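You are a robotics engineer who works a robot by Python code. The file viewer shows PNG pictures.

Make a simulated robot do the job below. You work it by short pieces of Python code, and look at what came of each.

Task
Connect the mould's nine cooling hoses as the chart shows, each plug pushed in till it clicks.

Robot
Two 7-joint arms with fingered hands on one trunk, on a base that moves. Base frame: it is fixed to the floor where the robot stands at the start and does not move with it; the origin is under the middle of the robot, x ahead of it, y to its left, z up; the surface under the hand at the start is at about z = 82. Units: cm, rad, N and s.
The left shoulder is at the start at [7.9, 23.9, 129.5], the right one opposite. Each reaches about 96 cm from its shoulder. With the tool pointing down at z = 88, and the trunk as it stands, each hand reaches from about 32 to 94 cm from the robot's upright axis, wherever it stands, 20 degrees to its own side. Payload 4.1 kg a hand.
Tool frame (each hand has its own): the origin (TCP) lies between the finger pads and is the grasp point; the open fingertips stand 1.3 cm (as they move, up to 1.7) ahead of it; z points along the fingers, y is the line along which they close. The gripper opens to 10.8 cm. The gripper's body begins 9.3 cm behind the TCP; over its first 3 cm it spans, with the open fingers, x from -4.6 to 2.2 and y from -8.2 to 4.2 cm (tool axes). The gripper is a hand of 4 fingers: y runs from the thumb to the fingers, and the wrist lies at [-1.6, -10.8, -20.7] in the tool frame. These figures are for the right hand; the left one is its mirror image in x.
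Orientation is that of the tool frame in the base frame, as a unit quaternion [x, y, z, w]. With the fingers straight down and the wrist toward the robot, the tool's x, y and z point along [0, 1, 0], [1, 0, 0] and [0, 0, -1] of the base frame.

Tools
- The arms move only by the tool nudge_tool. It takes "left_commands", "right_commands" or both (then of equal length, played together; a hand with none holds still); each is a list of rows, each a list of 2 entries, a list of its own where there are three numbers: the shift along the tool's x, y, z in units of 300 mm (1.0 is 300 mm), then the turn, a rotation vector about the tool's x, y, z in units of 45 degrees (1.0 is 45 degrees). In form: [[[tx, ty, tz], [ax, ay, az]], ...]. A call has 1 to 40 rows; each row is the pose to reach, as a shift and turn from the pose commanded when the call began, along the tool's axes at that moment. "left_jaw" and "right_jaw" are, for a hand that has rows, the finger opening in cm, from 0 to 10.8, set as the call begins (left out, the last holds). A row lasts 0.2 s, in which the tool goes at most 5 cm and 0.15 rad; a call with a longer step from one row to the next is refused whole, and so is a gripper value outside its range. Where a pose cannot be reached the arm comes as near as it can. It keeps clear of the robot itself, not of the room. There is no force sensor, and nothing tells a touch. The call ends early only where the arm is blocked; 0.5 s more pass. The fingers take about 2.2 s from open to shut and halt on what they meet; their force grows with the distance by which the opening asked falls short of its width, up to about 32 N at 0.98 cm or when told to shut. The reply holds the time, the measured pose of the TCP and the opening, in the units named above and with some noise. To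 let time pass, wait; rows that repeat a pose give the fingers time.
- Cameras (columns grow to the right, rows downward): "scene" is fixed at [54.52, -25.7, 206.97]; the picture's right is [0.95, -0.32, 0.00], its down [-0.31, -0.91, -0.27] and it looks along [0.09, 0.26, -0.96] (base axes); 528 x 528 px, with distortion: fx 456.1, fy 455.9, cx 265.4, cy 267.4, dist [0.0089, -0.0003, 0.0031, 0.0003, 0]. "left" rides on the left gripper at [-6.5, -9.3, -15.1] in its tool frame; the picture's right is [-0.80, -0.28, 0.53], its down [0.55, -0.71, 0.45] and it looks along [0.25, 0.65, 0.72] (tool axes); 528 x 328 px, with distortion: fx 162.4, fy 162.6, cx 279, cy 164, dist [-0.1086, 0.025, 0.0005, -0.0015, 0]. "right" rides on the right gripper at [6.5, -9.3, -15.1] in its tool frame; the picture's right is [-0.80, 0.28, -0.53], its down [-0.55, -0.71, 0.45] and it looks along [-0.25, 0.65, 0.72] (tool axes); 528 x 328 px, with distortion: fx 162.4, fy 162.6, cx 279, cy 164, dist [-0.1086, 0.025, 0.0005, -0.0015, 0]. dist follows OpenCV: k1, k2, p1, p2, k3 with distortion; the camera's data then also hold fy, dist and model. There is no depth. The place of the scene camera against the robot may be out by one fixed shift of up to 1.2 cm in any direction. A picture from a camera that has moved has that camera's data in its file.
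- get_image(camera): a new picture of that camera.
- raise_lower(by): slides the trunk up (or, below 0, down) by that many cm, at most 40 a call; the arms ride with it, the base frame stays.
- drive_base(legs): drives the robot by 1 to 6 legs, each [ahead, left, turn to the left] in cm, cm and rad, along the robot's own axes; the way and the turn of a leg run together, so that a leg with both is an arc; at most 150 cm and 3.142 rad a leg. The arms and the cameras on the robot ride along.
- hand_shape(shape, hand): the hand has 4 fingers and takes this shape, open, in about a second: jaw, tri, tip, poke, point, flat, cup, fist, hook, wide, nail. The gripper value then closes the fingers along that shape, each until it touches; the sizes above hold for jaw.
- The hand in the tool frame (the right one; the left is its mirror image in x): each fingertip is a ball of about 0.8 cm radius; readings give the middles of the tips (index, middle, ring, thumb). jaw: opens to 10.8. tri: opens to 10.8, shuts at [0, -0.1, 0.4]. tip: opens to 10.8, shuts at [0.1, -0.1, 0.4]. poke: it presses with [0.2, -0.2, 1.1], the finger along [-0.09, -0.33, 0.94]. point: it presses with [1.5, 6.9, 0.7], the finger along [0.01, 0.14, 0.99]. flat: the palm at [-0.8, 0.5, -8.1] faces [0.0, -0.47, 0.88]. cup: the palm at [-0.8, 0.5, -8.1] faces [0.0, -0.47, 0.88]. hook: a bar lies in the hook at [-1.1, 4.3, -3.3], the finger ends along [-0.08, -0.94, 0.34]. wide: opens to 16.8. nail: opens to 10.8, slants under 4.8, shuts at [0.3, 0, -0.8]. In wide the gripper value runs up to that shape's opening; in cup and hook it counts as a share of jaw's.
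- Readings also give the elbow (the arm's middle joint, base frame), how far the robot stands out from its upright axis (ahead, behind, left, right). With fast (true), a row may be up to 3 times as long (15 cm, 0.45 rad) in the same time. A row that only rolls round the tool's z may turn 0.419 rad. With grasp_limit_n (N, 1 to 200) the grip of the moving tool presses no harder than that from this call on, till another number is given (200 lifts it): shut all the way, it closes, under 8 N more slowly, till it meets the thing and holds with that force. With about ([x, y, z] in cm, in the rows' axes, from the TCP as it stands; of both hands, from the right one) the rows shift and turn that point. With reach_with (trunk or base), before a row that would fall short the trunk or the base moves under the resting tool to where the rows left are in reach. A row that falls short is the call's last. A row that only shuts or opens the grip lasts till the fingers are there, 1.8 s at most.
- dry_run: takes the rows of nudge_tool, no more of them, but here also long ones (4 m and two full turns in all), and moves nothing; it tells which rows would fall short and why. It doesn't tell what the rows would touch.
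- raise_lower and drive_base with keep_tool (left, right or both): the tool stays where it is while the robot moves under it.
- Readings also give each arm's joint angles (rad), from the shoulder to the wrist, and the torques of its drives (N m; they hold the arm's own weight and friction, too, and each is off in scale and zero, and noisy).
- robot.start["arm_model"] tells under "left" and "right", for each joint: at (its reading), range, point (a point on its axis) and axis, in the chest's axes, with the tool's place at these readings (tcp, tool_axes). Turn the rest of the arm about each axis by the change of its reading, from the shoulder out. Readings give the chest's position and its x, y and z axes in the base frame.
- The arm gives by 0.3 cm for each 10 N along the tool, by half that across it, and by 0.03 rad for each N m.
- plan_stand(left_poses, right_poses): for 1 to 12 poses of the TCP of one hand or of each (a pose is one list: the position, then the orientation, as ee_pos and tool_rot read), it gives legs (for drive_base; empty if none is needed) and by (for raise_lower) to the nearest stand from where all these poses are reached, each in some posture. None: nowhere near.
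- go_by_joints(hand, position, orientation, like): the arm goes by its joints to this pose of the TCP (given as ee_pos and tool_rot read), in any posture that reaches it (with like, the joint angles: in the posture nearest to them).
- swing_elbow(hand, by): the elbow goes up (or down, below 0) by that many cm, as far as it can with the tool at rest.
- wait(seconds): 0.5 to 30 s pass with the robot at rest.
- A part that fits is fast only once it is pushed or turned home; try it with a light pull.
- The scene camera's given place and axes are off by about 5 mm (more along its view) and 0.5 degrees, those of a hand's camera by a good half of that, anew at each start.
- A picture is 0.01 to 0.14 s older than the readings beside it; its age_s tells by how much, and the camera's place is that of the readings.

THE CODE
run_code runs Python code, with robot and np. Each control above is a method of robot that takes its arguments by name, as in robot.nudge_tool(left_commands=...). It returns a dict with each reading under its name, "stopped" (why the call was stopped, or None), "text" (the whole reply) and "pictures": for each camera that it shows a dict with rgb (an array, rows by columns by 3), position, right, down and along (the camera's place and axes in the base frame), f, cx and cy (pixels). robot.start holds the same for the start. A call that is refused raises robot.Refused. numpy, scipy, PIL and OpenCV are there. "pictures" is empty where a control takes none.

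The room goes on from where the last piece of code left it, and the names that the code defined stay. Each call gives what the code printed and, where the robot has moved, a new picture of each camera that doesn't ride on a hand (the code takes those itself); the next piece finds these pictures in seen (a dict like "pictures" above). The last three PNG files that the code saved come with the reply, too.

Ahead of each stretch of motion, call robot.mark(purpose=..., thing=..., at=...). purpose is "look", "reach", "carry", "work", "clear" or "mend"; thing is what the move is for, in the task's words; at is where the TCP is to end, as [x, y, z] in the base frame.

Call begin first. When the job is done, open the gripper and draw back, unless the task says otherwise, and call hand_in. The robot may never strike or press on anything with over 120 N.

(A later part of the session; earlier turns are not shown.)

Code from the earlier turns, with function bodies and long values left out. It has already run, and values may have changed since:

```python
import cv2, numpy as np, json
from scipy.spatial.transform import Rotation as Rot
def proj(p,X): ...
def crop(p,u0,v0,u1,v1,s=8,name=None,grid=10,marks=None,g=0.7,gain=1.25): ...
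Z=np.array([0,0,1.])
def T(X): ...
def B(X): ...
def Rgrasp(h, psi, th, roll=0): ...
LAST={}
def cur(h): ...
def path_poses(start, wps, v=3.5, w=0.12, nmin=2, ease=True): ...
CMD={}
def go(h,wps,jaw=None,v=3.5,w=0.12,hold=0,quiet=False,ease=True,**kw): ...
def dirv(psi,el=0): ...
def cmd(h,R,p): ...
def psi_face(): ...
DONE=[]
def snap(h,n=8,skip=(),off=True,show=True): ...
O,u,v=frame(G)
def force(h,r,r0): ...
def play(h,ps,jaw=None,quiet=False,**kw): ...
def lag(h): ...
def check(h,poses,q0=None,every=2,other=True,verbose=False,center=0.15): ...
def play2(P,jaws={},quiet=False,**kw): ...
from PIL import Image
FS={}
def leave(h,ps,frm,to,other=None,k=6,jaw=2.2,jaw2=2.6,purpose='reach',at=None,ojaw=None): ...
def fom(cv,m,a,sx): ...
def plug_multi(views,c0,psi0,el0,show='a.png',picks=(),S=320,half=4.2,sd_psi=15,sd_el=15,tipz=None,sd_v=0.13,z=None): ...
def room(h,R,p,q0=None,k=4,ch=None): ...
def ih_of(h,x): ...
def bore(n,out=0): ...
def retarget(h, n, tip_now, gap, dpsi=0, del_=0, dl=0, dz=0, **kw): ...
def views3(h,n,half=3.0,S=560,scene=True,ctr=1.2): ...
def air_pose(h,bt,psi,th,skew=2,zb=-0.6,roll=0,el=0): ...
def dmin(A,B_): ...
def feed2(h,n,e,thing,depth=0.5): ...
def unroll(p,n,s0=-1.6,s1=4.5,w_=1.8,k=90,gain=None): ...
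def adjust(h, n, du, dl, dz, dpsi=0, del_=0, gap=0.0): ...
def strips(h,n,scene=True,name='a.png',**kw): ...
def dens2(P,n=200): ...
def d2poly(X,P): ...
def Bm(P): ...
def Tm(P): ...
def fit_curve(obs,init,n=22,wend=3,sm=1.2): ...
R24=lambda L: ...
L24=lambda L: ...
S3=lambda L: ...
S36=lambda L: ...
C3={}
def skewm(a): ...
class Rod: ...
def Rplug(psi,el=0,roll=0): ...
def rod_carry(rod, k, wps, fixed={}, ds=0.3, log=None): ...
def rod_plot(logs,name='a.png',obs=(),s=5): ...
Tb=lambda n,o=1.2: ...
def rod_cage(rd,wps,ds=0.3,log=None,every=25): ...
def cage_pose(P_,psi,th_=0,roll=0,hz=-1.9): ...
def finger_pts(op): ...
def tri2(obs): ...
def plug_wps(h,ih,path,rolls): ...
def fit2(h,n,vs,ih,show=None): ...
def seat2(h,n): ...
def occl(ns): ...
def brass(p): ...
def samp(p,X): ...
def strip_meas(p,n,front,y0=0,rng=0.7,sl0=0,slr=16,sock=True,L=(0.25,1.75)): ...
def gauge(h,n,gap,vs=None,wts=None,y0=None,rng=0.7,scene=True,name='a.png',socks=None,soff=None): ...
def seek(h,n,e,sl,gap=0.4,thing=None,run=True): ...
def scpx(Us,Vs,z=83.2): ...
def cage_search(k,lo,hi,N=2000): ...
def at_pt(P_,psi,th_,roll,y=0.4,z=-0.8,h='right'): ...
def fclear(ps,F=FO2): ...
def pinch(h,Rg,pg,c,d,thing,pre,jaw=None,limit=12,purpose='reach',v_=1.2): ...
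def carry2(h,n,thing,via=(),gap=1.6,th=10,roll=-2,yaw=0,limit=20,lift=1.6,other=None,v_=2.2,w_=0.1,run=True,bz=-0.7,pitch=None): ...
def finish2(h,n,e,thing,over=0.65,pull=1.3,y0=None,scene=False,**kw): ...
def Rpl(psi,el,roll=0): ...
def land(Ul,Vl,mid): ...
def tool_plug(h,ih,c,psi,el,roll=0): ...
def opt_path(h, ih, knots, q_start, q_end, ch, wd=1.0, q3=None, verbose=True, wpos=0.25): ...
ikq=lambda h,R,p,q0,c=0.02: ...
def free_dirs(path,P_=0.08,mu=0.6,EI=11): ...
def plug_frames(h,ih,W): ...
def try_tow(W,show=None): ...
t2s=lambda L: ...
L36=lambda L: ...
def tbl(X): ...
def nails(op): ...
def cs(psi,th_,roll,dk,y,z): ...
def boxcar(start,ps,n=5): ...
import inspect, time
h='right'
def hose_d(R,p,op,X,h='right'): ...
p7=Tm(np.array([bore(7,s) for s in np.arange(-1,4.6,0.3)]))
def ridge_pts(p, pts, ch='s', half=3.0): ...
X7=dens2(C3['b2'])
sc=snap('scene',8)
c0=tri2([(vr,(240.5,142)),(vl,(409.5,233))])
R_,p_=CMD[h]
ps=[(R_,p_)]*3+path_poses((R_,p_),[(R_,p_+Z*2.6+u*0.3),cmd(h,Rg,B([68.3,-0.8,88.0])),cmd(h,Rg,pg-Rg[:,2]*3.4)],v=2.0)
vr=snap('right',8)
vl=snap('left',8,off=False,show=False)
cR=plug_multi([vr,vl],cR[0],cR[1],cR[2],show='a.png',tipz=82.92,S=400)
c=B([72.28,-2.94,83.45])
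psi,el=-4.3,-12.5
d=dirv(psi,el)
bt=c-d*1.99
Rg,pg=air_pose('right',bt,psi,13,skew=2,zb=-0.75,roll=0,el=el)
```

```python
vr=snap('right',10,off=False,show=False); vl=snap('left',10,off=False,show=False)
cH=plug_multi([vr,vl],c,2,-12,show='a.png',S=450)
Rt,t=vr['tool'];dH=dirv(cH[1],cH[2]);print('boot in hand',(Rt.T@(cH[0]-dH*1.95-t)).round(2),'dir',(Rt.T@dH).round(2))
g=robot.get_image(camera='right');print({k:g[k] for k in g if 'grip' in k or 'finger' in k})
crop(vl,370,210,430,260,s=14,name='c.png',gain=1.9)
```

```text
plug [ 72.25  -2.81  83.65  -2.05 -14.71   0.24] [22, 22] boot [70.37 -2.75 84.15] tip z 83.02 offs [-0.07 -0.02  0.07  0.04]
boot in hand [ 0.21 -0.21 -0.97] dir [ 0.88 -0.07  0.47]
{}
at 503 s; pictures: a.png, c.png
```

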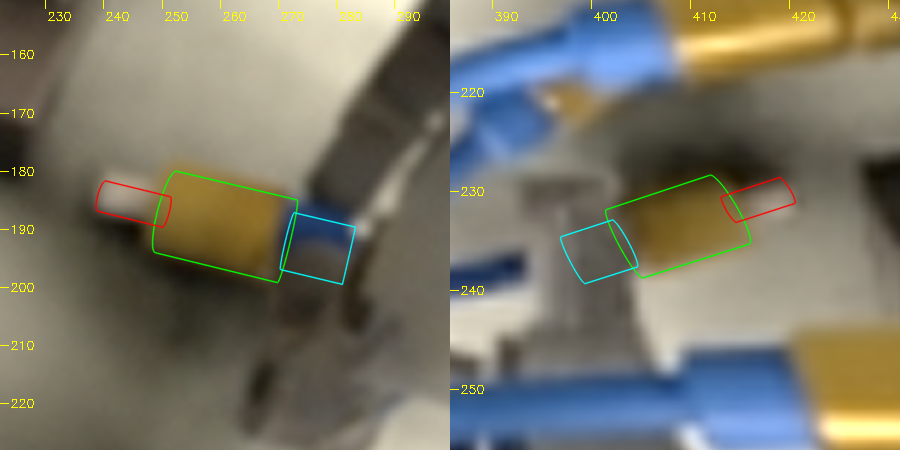

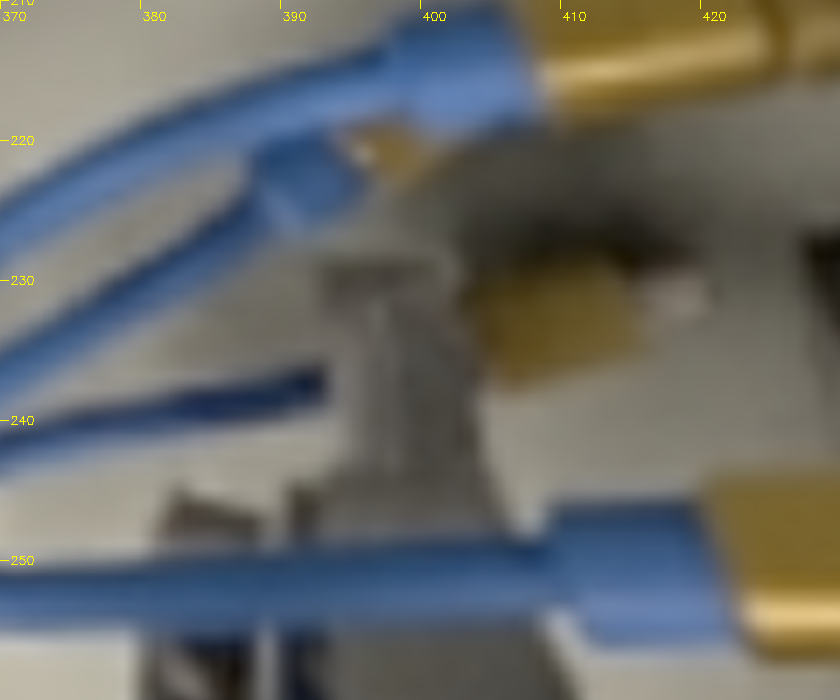

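```python
via=[cmd(h,Rgrasp(h,-3,16),B([69.3,-3.0,90.5])),cmd(h,Rgrasp(h,0,20),B([68.9,-5.6,95.2]))]
ps=carry2(h,1,'',via,gap=1.6,th=22,roll=0,yaw=2,run=False,bz=-0.8);print([round(hose_d(a,b,1.0,X7)-0.35,1) for a,b in ps],[round(hose_d(a,b,1.0,dens2(C3['k2']))-0.35,1) for a,b in ps]);print(psi_face())
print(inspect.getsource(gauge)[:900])
```

```text
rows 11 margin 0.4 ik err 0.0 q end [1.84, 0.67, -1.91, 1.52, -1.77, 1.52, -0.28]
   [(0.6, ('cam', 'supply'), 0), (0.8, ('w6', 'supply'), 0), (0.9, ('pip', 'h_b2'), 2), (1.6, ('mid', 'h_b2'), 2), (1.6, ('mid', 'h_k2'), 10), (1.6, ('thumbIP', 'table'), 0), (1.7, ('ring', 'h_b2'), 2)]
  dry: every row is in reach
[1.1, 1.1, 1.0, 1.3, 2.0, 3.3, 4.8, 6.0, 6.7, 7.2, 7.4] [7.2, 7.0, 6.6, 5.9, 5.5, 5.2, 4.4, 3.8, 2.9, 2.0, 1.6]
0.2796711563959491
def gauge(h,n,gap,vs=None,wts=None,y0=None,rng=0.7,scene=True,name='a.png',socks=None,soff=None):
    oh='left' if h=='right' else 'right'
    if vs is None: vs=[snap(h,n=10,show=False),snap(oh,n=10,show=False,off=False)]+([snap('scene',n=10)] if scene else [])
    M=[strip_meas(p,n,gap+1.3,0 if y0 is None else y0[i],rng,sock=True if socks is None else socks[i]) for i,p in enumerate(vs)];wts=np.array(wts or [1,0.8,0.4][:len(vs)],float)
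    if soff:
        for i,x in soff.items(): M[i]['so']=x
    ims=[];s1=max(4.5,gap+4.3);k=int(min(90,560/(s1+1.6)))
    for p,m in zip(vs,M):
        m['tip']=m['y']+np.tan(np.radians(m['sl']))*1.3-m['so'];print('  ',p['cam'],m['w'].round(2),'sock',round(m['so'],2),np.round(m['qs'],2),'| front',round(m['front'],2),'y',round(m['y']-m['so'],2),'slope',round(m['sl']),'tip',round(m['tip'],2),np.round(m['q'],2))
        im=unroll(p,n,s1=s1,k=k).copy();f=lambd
at 503 s; pictures: scene
```

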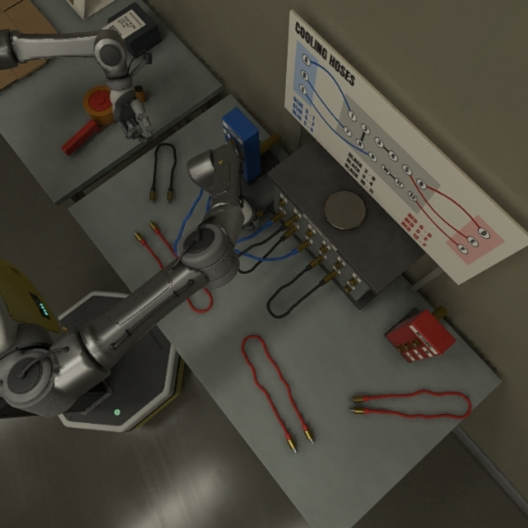

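```python
via=[cmd(h,Rgrasp(h,-4,16),B([69.3,-2.9,90.5])),cmd(h,Rgrasp(h,-3,20),B([68.9,-5.6,95.2]))]
carry2(h,1,'blue hose A-1, plug for port 1',via,gap=1.6,th=22,roll=0,yaw=-3,bz=-0.8)
e,sl=gauge(h,1,1.6,scene=False,y0=[0,0.38])
vr,vl=gauge.vs[:2]
crop(vr,150,100,380,300,s=4.5,name='b.png',gain=2.0,grid=20)
crop(vl,290,190,480,328,s=6,name='c.png',gain=1.6,grid=20)
```

```text
w 0.57 [0.29, 1.1, -0.81] [0.24, -0.97, -0.8]
  off [ 0.19  0.08 -0.12] [ 0.8 -1.3 -2.5]
   right [ 0.86 -0.52] sock -0.02 [0.2  0.29] | front 2.56 y -0.02 slope -2 tip -0.07 [0.3  0.34]
   left [ 0.22 -0.97] sock 0.04 [0.27 0.  ] | front 2.58 y -0.16 slope -2 tip -0.21 [0.29 0.47]
  GAUGE tip gap,left,up [1.31 0.06 0.22] heading,el [-1.3  1.8] resid [0. 0.] w 0.57
at 506 s; pictures: scene, a.png, b.png, c.png
```

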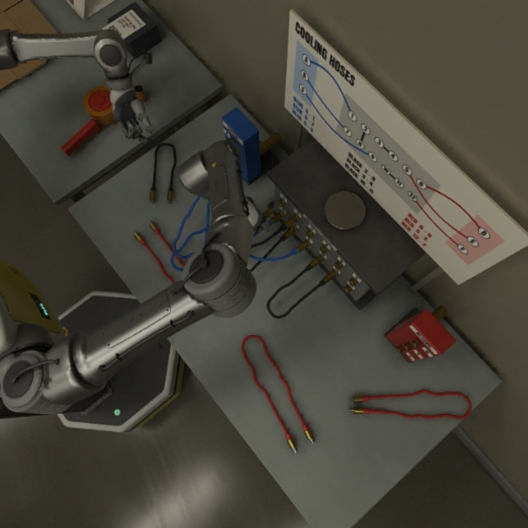

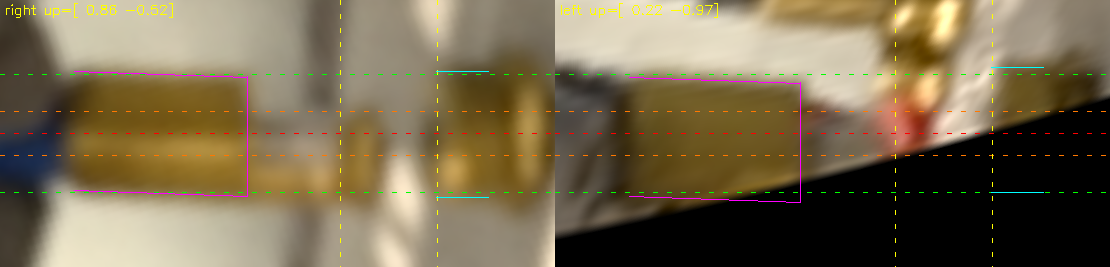

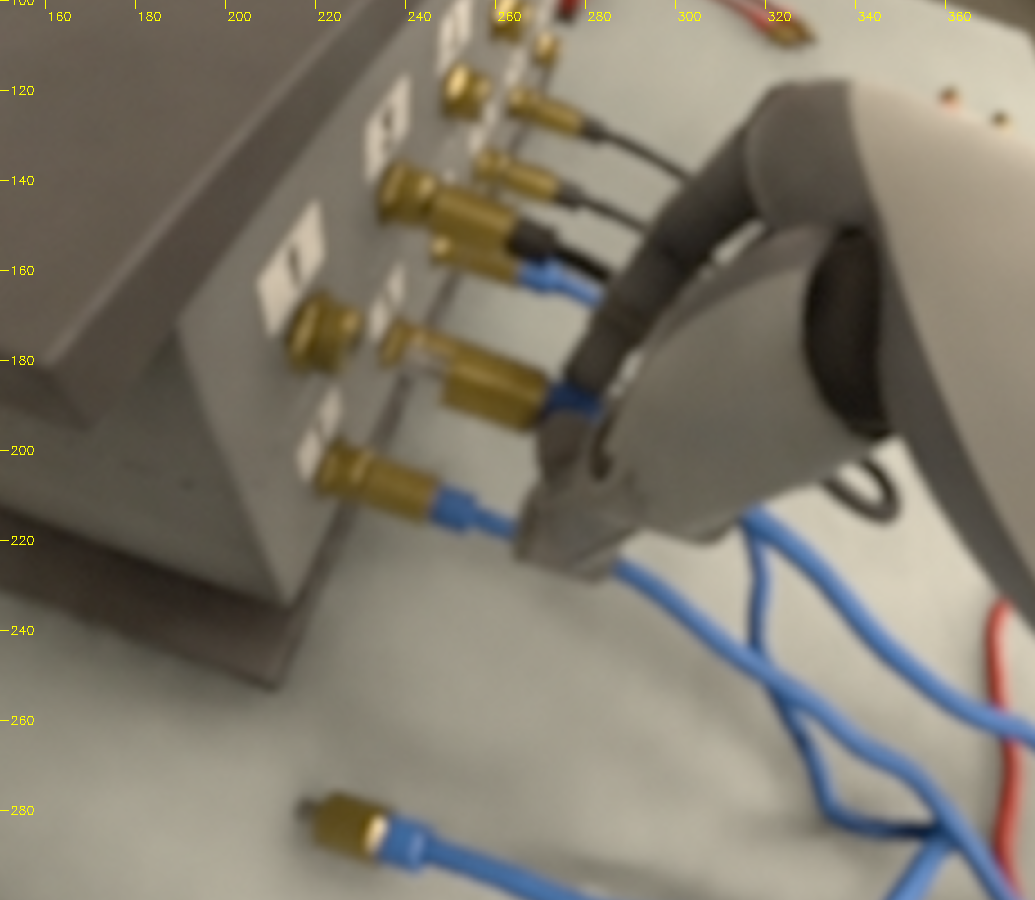

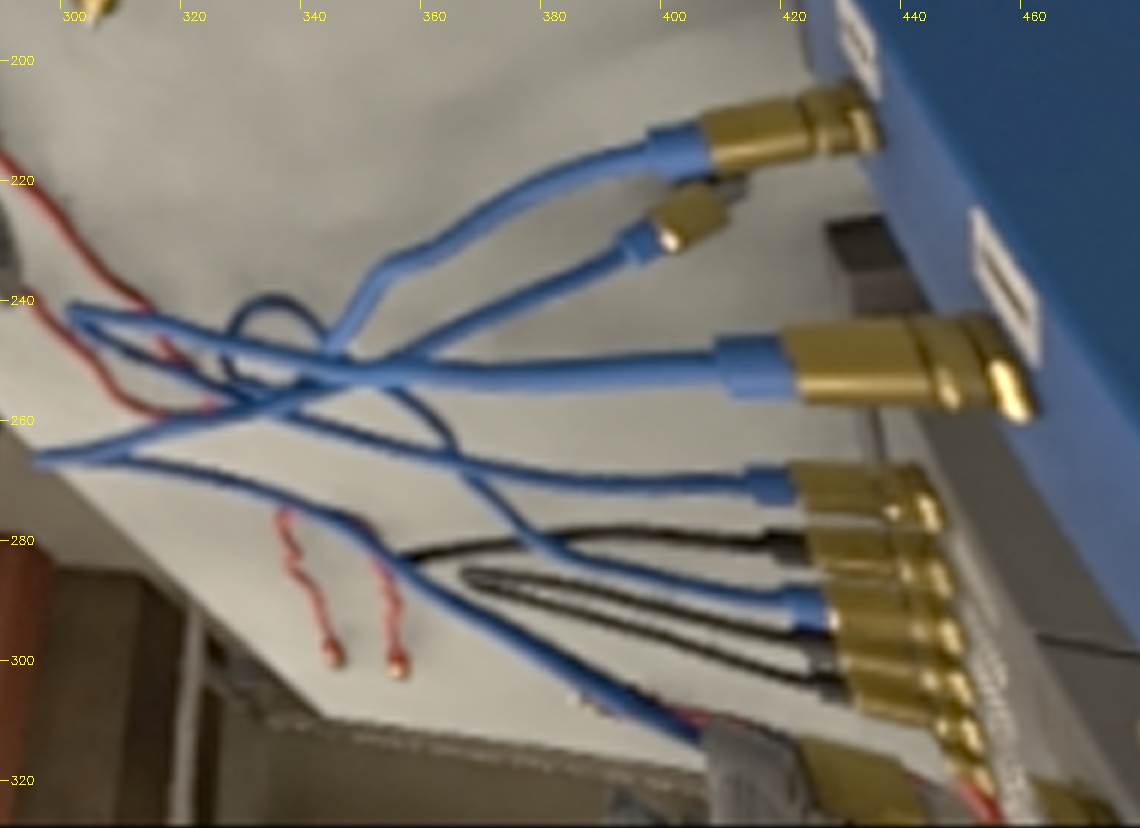

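```python
RL,pL=CMD['left'];camp=vl['position']
best=[]
for a1 in (14,20,26):
    Rr=Rot.from_rotvec(-np.array(vl['right'])*np.radians(a1)).as_matrix();Rn=Rr@RL;pn=camp+Rr@(pL-camp)
    q=dict(vl);q.update(right=Rr@vl['right'],down=Rr@vl['down'],along=Rr@vl['along'])
    try: print(a1,T(pn).round(1),proj(q,np.array([bore(1,0),bore(1,5),bore('A',0),bore('A',6),B([72,2,84])])).round(0).tolist(),room('left',Rn,pn))
    except Exception as ex: print(ex)
print(T(camp))
```

```text
14 [ 59.4  25.9 100.2] [[428.0, 263.0], [401.0, 260.0], [446.0, 259.0], [389.0, 254.0], [399.0, 184.0]] (0.54, [(9.8, ('mcp', 'tape')), (11.4, ('w6', 'box')), (12.4, ('wrist', 'tape')), (12.9, ('pip', 'tape'))])
20 [ 59.4  24.9 101.9] [[421.0, 243.0], [396.0, 241.0], [437.0, 239.0], [385.0, 234.0], [398.0, 168.0]] (0.54, [(11.1, ('w6', 'box')), (11.3, ('mcp', 'tape')), (13.7, ('wrist', 'tape')), (13.9, ('fore', 'box'))])
26 [ 59.5  24.2 103.8] [[416.0, 225.0], [392.0, 223.0], [432.0, 222.0], [381.0, 217.0], [398.0, 152.0]] (0.54, [(10.8, ('w6', 'box')), (12.8, ('mcp', 'tape')), (13.6, ('fore', 'box')), (14.8, ('wrist', 'tape'))])
[ 70.80467489  38.69676541 108.31227433]
at 506 s; pictures: none, as the robot has not moved
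```

```python
Rr=Rot.from_rotvec(-np.array(vl['right'])*np.radians(12)).as_matrix();Rn=Rr@RL;pn=camp+Rr@(pL-camp)+Z*3.0
Wk=seek(h,1,e,sl,run=False)
psR=path_poses(CMD[h],[(Wk[0],Wk[1]-u*0.3),Wk],v=0.4,w=0.06,ease=False);psL=path_poses(CMD['left'],[(Rn,pn)],v=2.5)
robot.mark(purpose='carry',thing='blue hose A-1, plug for port 1',at=Wk[1].round(1).tolist())
play2({h:psR,'left':psL},quiet=True)
e,sl=gauge(h,1,0.4,scene=False,y0=[0,0.1])
```

```text
seat clear [(1.01, 'mid', 'p2'), (1.4, 'ring', 'h_k2'), (1.41, 'dip', 'p2')] (0.42, [(1.0, ('mid', 'p2')), (1.4, ('dip', 'p2'))])
  off [ 0.18  0.04 -0.12] [ 0.3 -3.9 -1.6]
   right [ 0.86 -0.51] sock 0.0 [0.22 0.28] | front 1.7 y -0.1 slope -1 tip -0.12 [0.31 0.34]
   left [ 0.28 -0.96] sock -0.06 [ 0.19 -0.03] | front 1.82 y -0.18 slope -1 tip -0.2 [0.07 0.05]
  GAUGE tip gap,left,up [ 0.43 -0.02  0.21] heading,el [-0.7  0.8] resid [0. 0.] w 0.57
at 507 s; pictures: scene, a.png
```

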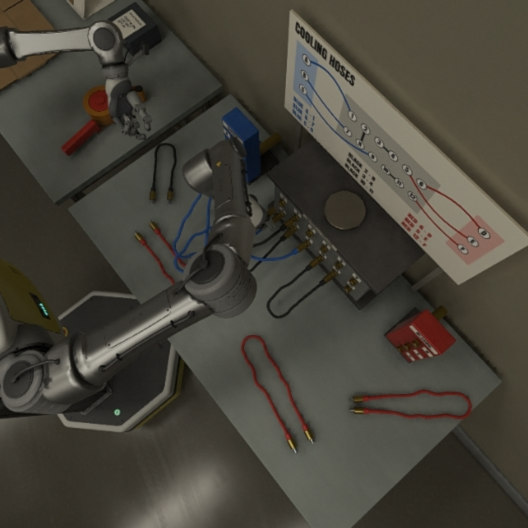

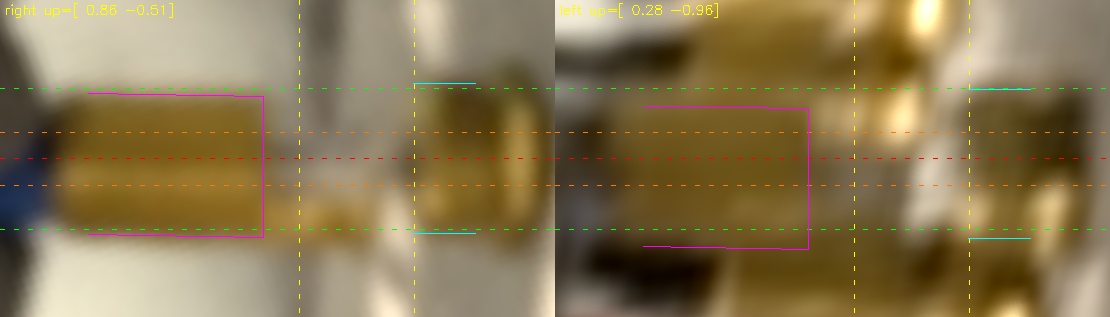

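```python
print('moved',T(gauge.vs[0]['tool'][1]-vr['tool'][1]).round(2),T(Rot.from_matrix(gauge.vs[0]['tool'][0]@vr['tool'][0].T).as_rotvec()).round(3))
vs=gauge.vs;sc=snap('scene',14)
e2,sl2=gauge(h,1,0.4,vs=[vs[0],sc],y0=[0,0],wts=[1,0.8])
crop(vs[1],395,250,455,300,s=16,name='c.png',gain=1.9)
crop(sc,255,185,305,230,s=16,name='b.png',gain=1.9)
```

```text
moved [ 0.87 -0.2  -0.09] [-0.001  0.028  0.023]
   right [ 0.86 -0.51] sock 0.0 [0.22 0.28] | front 1.7 y -0.1 slope -1 tip -0.12 [0.31 0.34]
   scene [0.95 0.3 ] sock -0.06 [0.24 0.21] | front 1.62 y 0.04 slope 2 tip 0.09 [0.26 0.21]
  GAUGE tip gap,left,up [0.42 0.01 0.26] heading,el [1.  3.6] resid [-0.  0.] w 0.57
at 507 s; pictures: a.png, c.png, b.png
```

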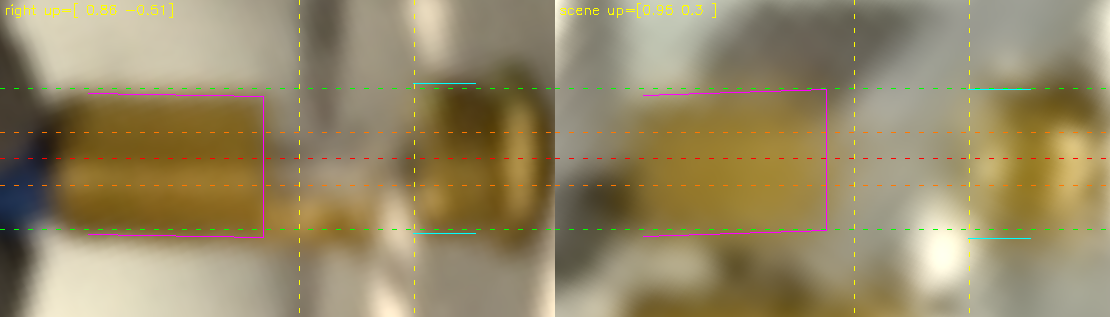

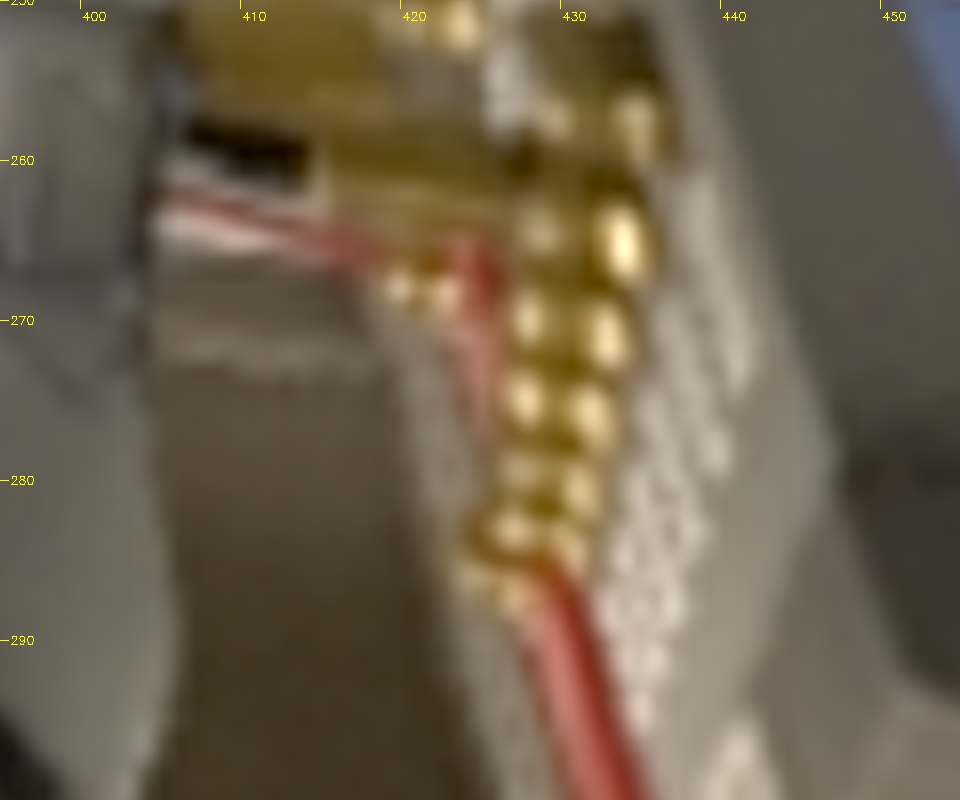

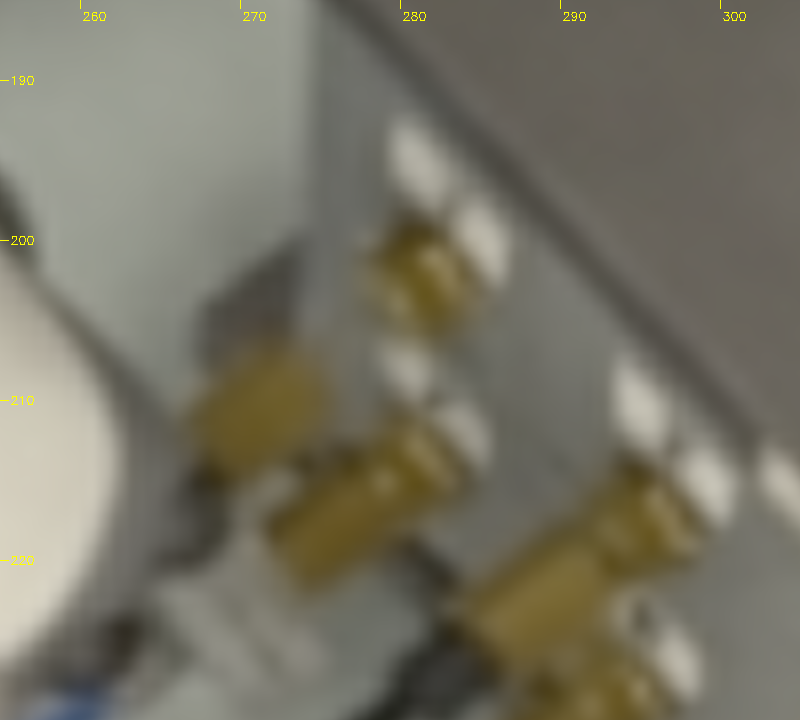

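```python
ok=finish2(h,1,np.array([0.42,0.0,0.19]),'blue hose A-1, plug into port 1',y0=[0,0]);print(ok,DONE)
```

```text
feed F [ 5.1 -0.1  0.1] lag [-0.15 -0.03 -0.05] w 0.58
  off [ 0.07  0.03 -0.13] [ 1.4 -5.2  0.4]
   right [ 0.86 -0.52] sock 0.0 [0.23 0.27] | front 0.93 y -0.05 slope -1 tip -0.07 [0.32 0.32]
   left [ 0.28 -0.96] sock 0.1 [ 0.2  -0.05] | front 0.87 y -0.05 slope -1 tip -0.07 [0.02 0.  ]
  GAUGE tip gap,left,up [-0.37 -0.05  0.06] heading,el [-0.7  0.8] resid [0. 0.] w 0.58
press F [26.3 -2.7  0.5] lag [-0.85  0.32 -0.01] short of seat 0.2 w 0.54
pull F [-4.2 -1.7 -2. ] lag [0.25 0.08 0.18] gave 0.2 w 0.49
NOT SURE
[0.38, 1.22, -0.66] [0.15, -1.06, -0.8]
False [11, 10, 8, 9, 2, 'C', 'B', 7]
at 511 s; pictures: scene, a.png
```

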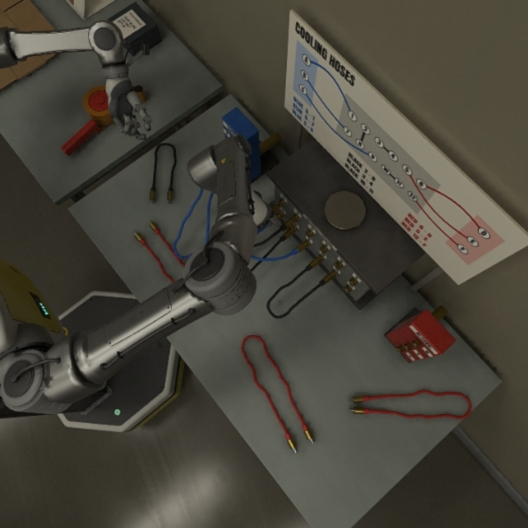

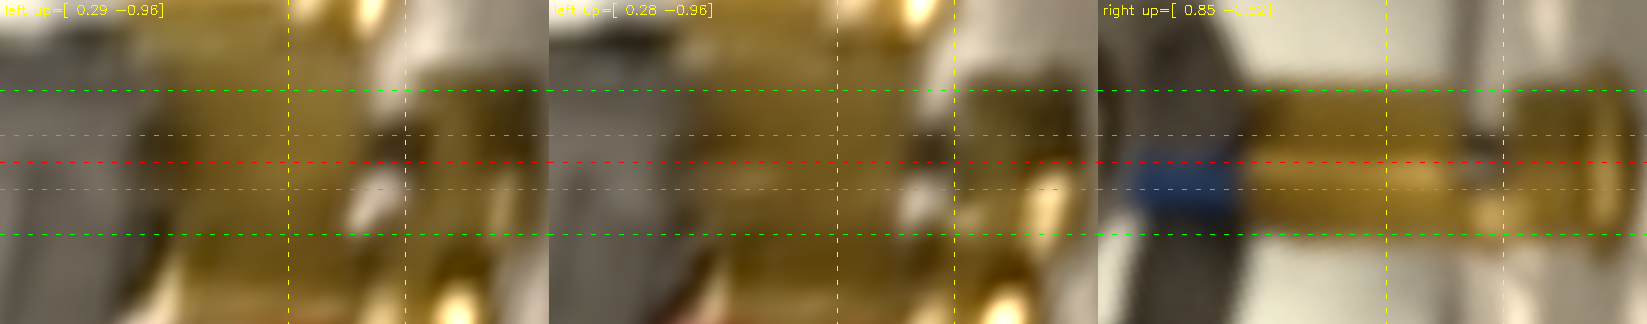

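```python
def press_step(h,n,over,corr=(0,0),limit=None,v_=0.35):
    R_=FS['R'];pb=FS['mouth']+u*(1.3+over)+v*corr[0]+Z*corr[1];kw={} if limit is None else dict(grasp_limit_n=limit,jaw=0)
    r=go(h,[(R_,pb)],v=v_,ease=False,quiet=True,**kw);F=force(h,r,FS['r0']);lg=lag(h)-FS['l0']
    a=snap(h,n=6,off=False,show=False);ea=T(Rot.from_matrix(cur(h)[0]@R_.T).as_rotvec())
    print('over',over,'F',F,'lag',lg.round(2),'turn',np.degrees(ea).round(1),'w',r[h+'_gripper_width'],r[h+'_fingertips'][0],r[h+'_fingertips'][3]);return a,F,lg
a1,F,lg=press_step(h,1,0.6,corr=(-0.25,0),limit=24)
b1=snap('left',n=6,off=False,show=False);s1=snap('scene',8)
Image.fromarray(np.hstack([unroll(p,1) for p in (a1,b1,s1)])).save('a.png')
```

```text
over 0.6 F [24.7 -3.9 -0.8] lag [-0.96  0.19  0.06] turn [-0.2  0.5  0.3] w 0.56 [0.27, 1.11, -0.86] [0.17, -1.15, -0.78]
at 513 s; pictures: scene, a.png
```

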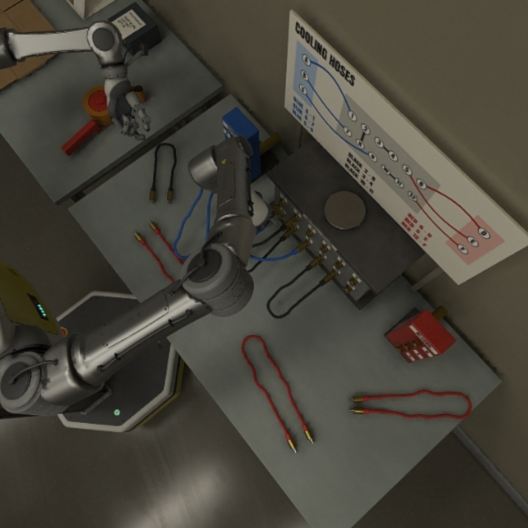

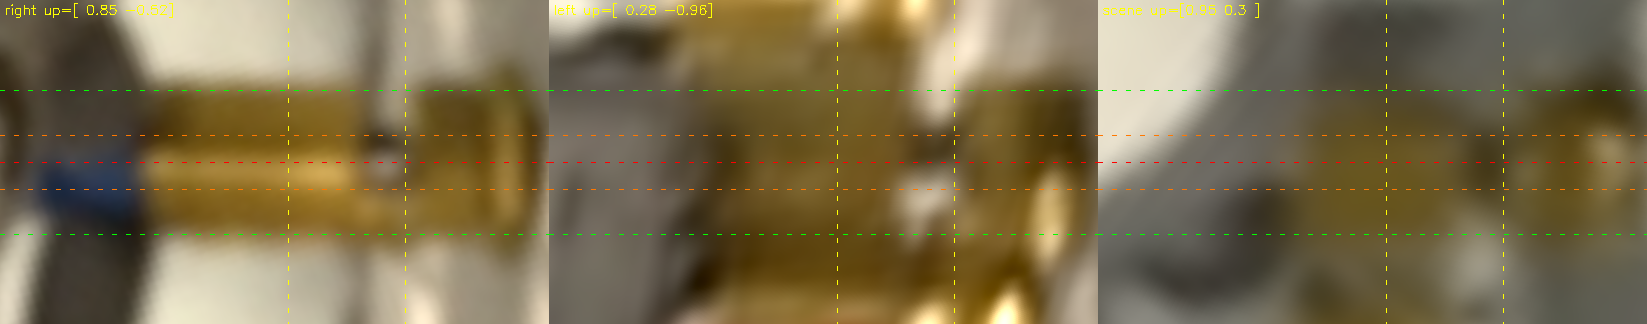

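```python
a1,F,lg=press_step(h,1,0.65,corr=(-0.1,-0.28),v_=0.15)
b1=snap('left',n=6,off=False,show=False);s1=snap('scene',8)
Image.fromarray(np.hstack([unroll(p,1) for p in (a1,b1,s1)])).save('a.png')
```

```text
over 0.65 F [26.3  0.5 -4.2] lag [-0.97  0.15  0.38] turn [-0.2  0.4  0.3] w 0.66 [0.27, 1.11, -0.86] [0.22, -1.19, -0.88]
at 514 s; pictures: scene, a.png
```

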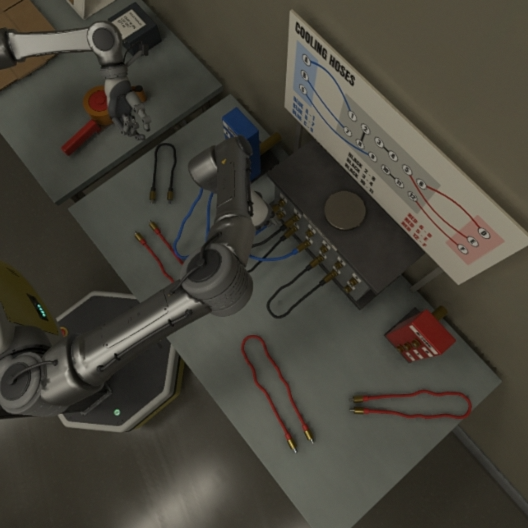

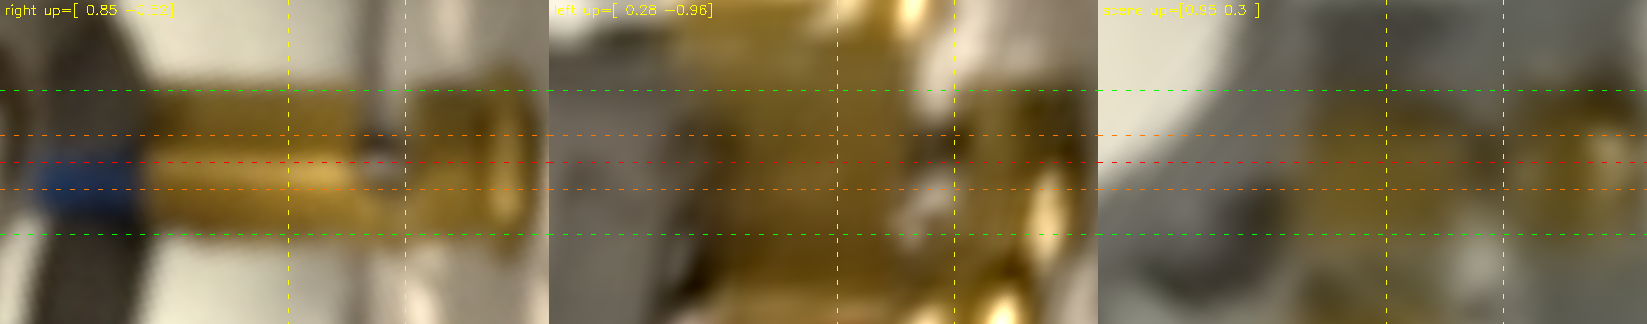

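```python
a1,F,lg=press_step(h,1,0.97,corr=(-0.12,0.0),limit=28,v_=0.2)
b1=snap('left',n=6,off=False,show=False);s1=snap('scene',8)
Image.fromarray(np.hstack([unroll(p,1) for p in (a1,b1,s1)])).save('a.png')
```

```text
over 0.97 F [33.6 -0.3  0.1] lag [-1.31  0.16  0.12] turn [-0.2  0.6  0.1] w 0.67 [0.39, 1.03, -0.77] [0.22, -1.19, -0.88]
at 515 s; pictures: scene, a.png
```

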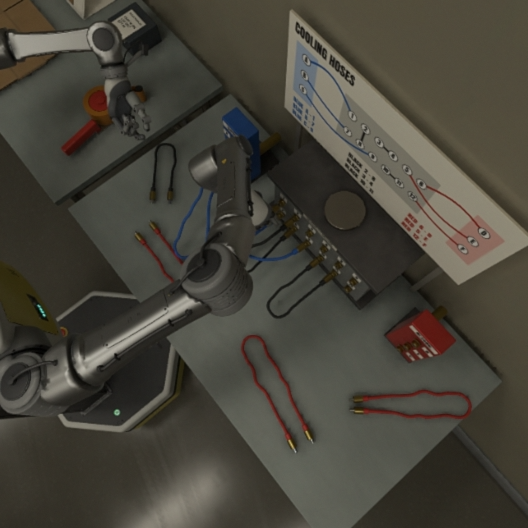

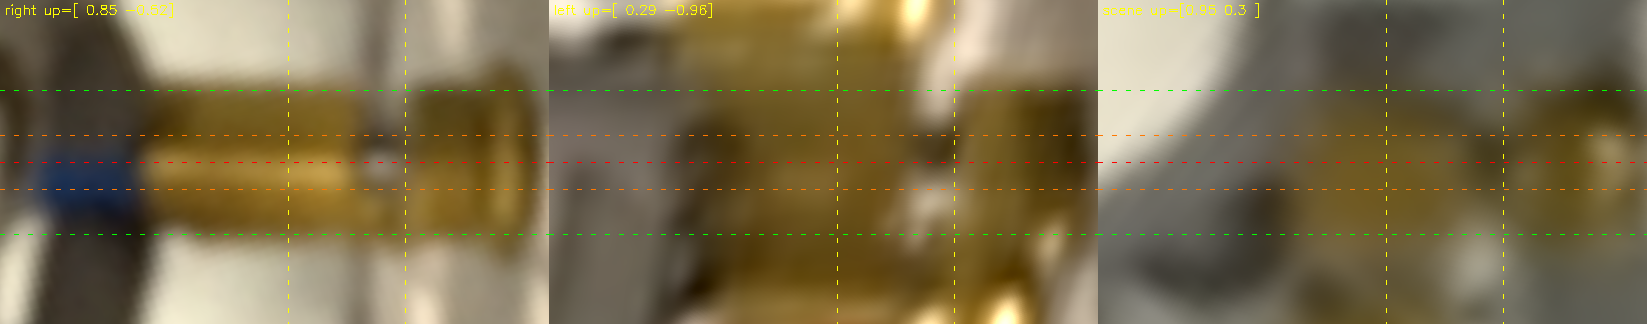

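```python
R_=FS['R'];pm=FS['mouth']+v*0.02+Z*0.05
robot.mark(purpose='mend',thing='blue hose A-1, plug not latched in port 1',at=(pm-u*0.5).round(1).tolist())
r=go(h,[(R_,pm+u*0.35)],v=0.45,ease=False,quiet=True,jaw=0,grasp_limit_n=20);print('F',force(h,r,FS['r0']),(lag(h)-FS['l0']).round(2),r['right_gripper_width'])
a0=snap(h,n=6,off=False,show=False)
r=go(h,[(R_,pm-u*0.5)],v=0.35,ease=False,quiet=True);print('F',force(h,r,FS['r0']),(lag(h)-FS['l0']).round(2),r['right_gripper_width'])
vs=[snap(h,n=10,show=False),snap('left',n=10,off=False,show=False),snap('scene',12)]
e,sl=gauge(h,1,0.5,vs=vs,y0=[0,0,0],wts=[1,0.3,0.8])
Image.fromarray(unroll(a0,1)).save('b.png')
```

```text
F [-12.8  -0.7  -2.4] [0.56 0.03 0.08] 0.56
F [-0.1 -0.4 -0.4] [0.02 0.   0.08] 0.54
  off [ 0.12  0.06 -0.12] [-1.2  0.4  0.1]
   right [ 0.85 -0.52] sock 0.0 [0.22 0.28] | front 1.88 y -0.08 slope -3 tip -0.15 [0.3  0.34]
   left [ 0.27 -0.96] sock -0.24 [0.01 0.02] | front 1.62 y 0.82 slope 0 tip 0.82 [0.09 0.1 ]
   scene [0.95 0.3 ] sock -0.06 [0.22 0.21] | front 1.8 y 0.18 slope 4 tip 0.27 [0.29 0.26]
  GAUGE tip gap,left,up [0.57 0.09 0.2 ] heading,el [1.3 6.6] resid [ 0.12 -0.99 -0.13] w 0.54
at 517 s; pictures: scene, a.png, b.png
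```

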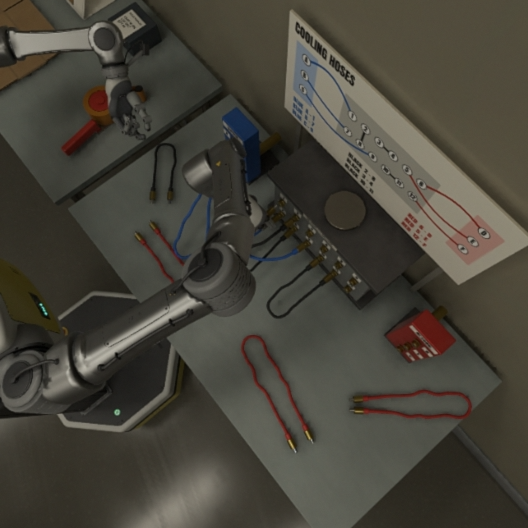

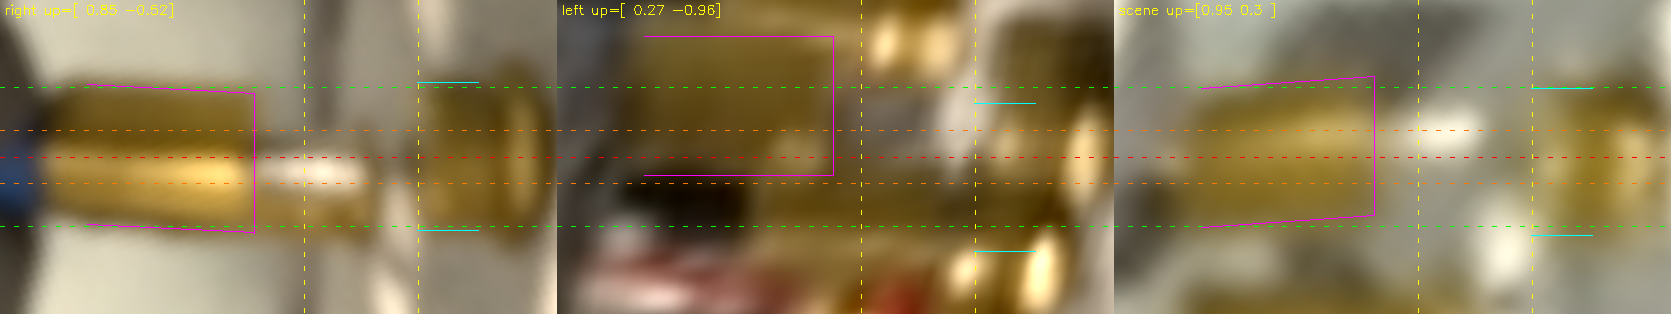

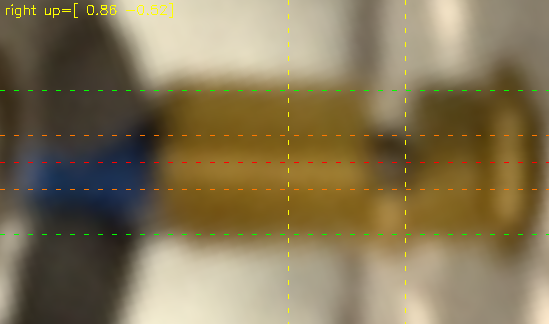

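```python
seek(h,1,np.array([0.57,0.09,0.40]),np.array([1.5,7.0]),gap=0.4)
def gauge3(h,n,gap,y0=(0,0,0),wts=(1,0.6,0.8)):
    oh='left' if h=='right' else 'right'
    vs=[snap(h,n=12,show=False),snap(oh,n=12,off=False,show=False),snap('scene',14)]
    return gauge(h,n,gap,vs=vs,y0=list(y0),wts=list(wts),rng=0.45)
e,sl=gauge3(h,1,0.4)
e2,sl2=gauge(h,1,0.4,vs=[gauge.vs[0],gauge.vs[2]],y0=[0,0],wts=[1,0.8],name='b.png')
```

```text
seat clear [(1.14, 'mid', 'p2'), (1.44, 'dip', 'p2'), (1.8, 'ring', 'h_k2')] (0.38, [(1.1, ('mid', 'p2')), (1.4, ('dip', 'p2'))])
  off [ 0.06  0.12 -0.14] [0.6 0.5 3.8]
   right [ 0.85 -0.52] sock 0.0 [0.21 0.29] | front 1.88 y -0.03 slope -3 tip -0.1 [0.31 0.33]
   left [ 0.27 -0.96] sock -0.24 [0.01 0.03] | front 1.64 y 0.69 slope -5 tip 0.58 [0.06 0.15]
   scene [0.95 0.3 ] sock -0.04 [0.22 0.21] | front 1.7 y 0.09 slope 3 tip 0.16 [0.13 0.16]
  GAUGE tip gap,left,up [ 0.54  0.01 -0.17] heading,el [0.8 6.2] resid [ 0.19 -0.41 -0.21] w 0.54
   right [ 0.85 -0.52] sock 0.0 [0.21 0.29] | front 1.88 y -0.02 slope -3 tip -0.09 [0.31 0.33]
   scene [0.95 0.3 ] sock -0.04 [0.22 0.21] | front 1.7 y 0.08 slope 2 tip 0.13 [0.13 0.16]
  GAUGE tip gap,left,up [0.58 0.05 0.25] heading,el [0.2 6.1] resid [-0.  0.] w 0.54
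at 518 s; pictures: scene, a.png, b.png
```

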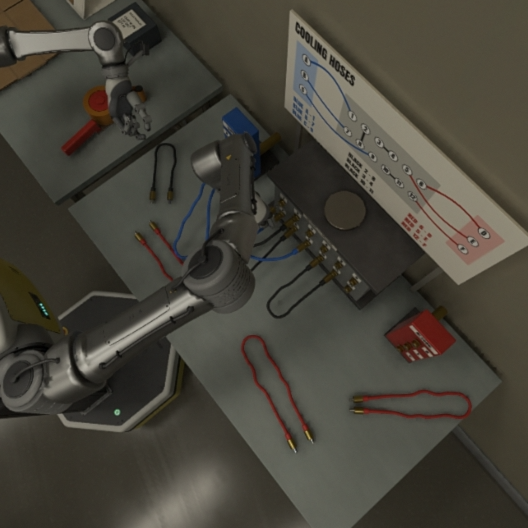

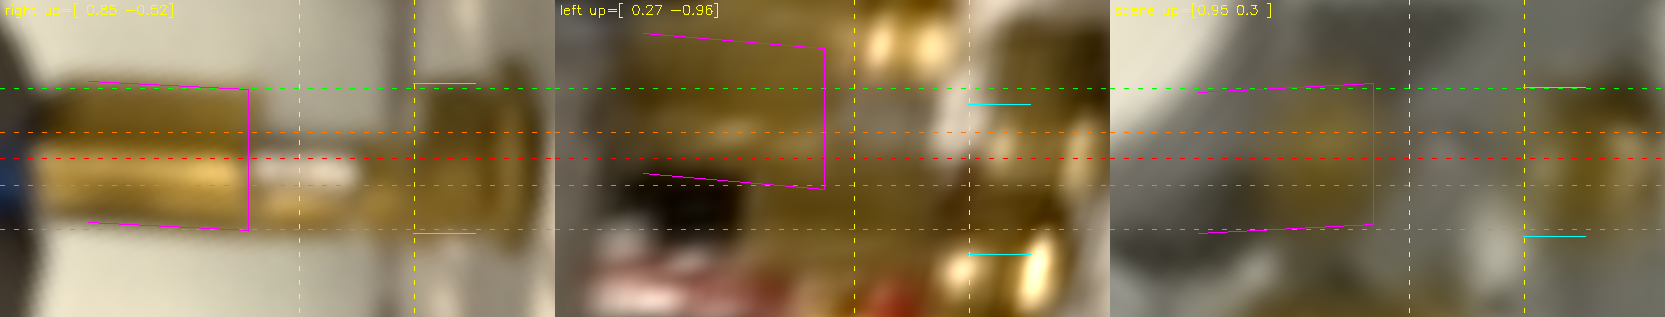

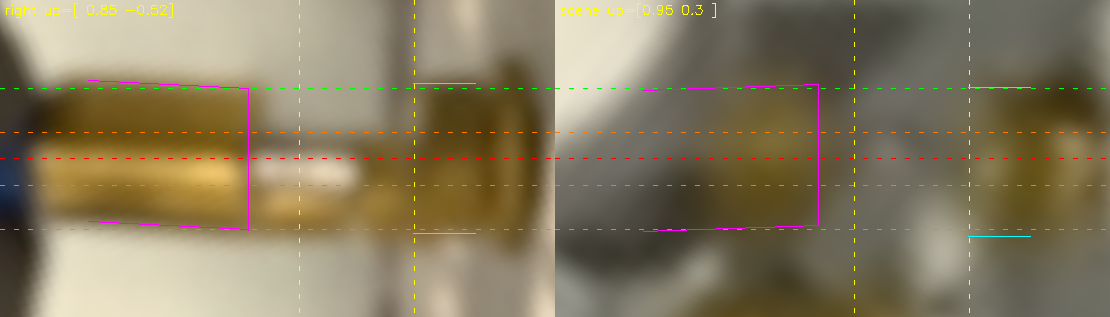

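```python
def feed3(h,n,e,sl,thing,depth=0.5):
    # tip in the mouth first, then the rear on to the axis
    R_,p_=CMD[h];p0=p_-v*e[1]-Z*e[2];off=(v*np.tan(np.radians(sl[0]))+Z*np.tan(np.radians(sl[1])))*4.4;m=p0+u*e[0]
    FS.update(r0=dict(LAST),l0=lag(h),mouth=m+off,R=R_)
    robot.mark(purpose='work',thing=thing,at=(FS['mouth']+u*1.3).round(1).tolist())
    g=max(e[0]-0.2,0)
    ps=[(R_,p0+u*g*0.5),(R_,p0+u*g),(R_,m),(R_,m+u*0.2),(R_,m+u*0.33+off*0.2),(R_,m+u*(0.33+depth)/2+off*0.65),(R_,m+u*depth+off)]
    r=play(h,ps,quiet=True);F=force(h,r,FS['r0']);print('feed F',F,'lag',(lag(h)-FS['l0']).round(2),'w',r[h+'_gripper_width']);return F
F=feed3(h,1,np.array([0.54,0.04,0.28]),np.array([0.3,5.5]),'blue hose A-1, plug into port 1')
e,sl=gauge3(h,1,-0.35,y0=(0,0.5,0))
e2,sl2=gauge(h,1,-0.35,vs=[gauge.vs[0],gauge.vs[2]],y0=[0,0],wts=[1,0.8],name='b.png',rng=0.35)
```

```text
feed F [3.5 0.1 1.7] lag [-0.19  0.04  0.04] w 0.45
  off [-0.11  0.12 -0.17] [-1.   1.6  6.4]
   right [ 0.85 -0.52] sock 0.02 [0.24 0.25] | front 1.03 y -0.01 slope -3 tip -0.08 [0.3  0.31]
   left [ 0.27 -0.96] sock -0.16 [-0.01  0.02] | front 0.63 y 0.93 slope 0 tip 0.93 [0.03 0.04]
   scene [0.95 0.3 ] sock -0.06 [0.21 0.2 ] | front 0.87 y 0.05 slope -1 tip 0.03 [0.08 0.1 ]
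  GAUGE tip gap,left,up [-0.29 -0.09 -0.47] heading,el [-2.1  0.9] resid [ 0.24 -0.51 -0.26] w 0.45
   right [ 0.85 -0.52] sock 0.02 [0.24 0.25] | front 1.03 y -0.01 slope -3 tip -0.08 [0.3  0.31]
   scene [0.95 0.3 ] sock -0.06 [0.21 0.2 ] | front 0.87 y 0.05 slope -1 tip 0.03 [0.08 0.1 ]
  GAUGE tip gap,left,up [-0.27 -0.01  0.13] heading,el [-1.9  2.7] resid [0. 0.] w 0.45
at 520 s; pictures: scene, a.png, b.png
```

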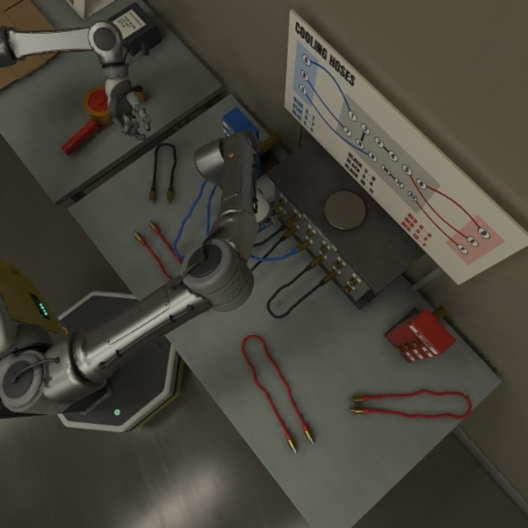

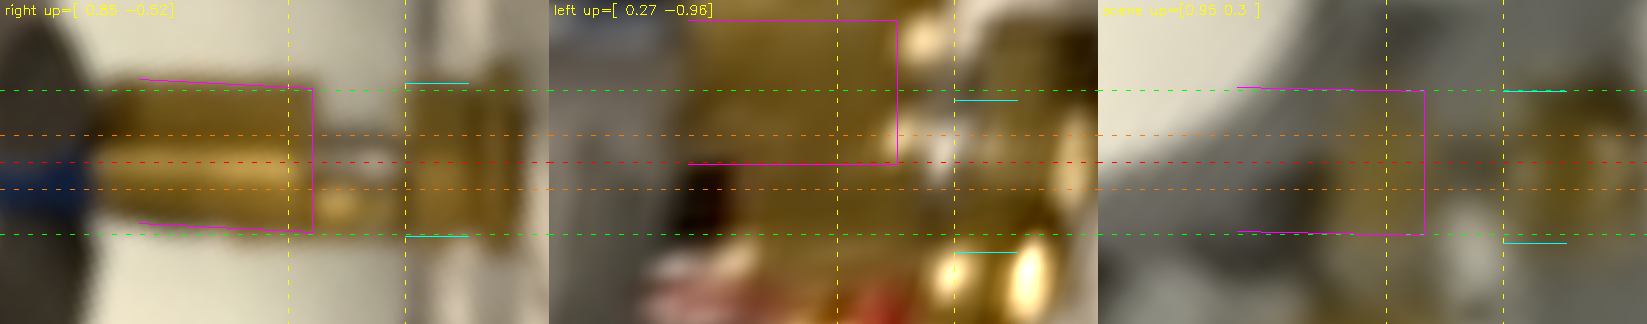

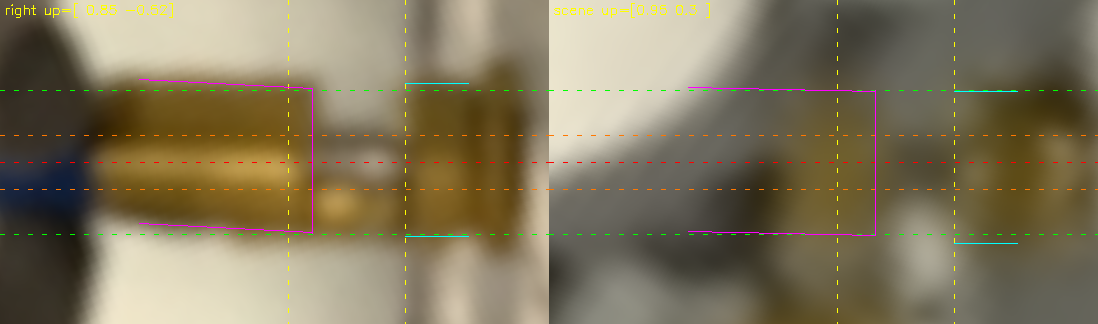

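```python
a1,F,lg=press_step(h,1,0.05,corr=(-0.13,0.1),v_=0.22)
vs=[snap(h,n=10,show=False),snap('scene',12)];e2,sl2=gauge(h,1,-0.9,vs=vs,y0=[0,0],wts=[1,0.8],name='b.png',rng=0.35)
Image.fromarray(np.hstack([unroll(p,1) for p in (a1,snap('left',n=8,off=False,show=False),vs[1])])).save('a.png')
```

```text
over 0.05 F [13.9 -1.8  0.7] lag [-0.48  0.05  0.16] turn [-0.1  0.3  0.5] w 0.35 [0.29, 1.11, -0.71] [0.2, -1.11, -0.81]
  off [-0.42  0.15 -0.02] [0.6 5.1 7.1]
   right [ 0.86 -0.51] sock -0.04 [0.21 0.25] | front 0.6 y -0.03 slope -3 tip -0.1 [0.28 0.3 ]
   scene [0.95 0.3 ] sock -0.08 [0.23 0.22] | front 0.5 y 0.09 slope -2 tip 0.04 [0.05 0.06]
  GAUGE tip gap,left,up [-0.7  -0.01  0.18] heading,el [-2.6  1.5] resid [ 0. -0.] w 0.35
at 521 s; pictures: scene, b.png, a.png
```

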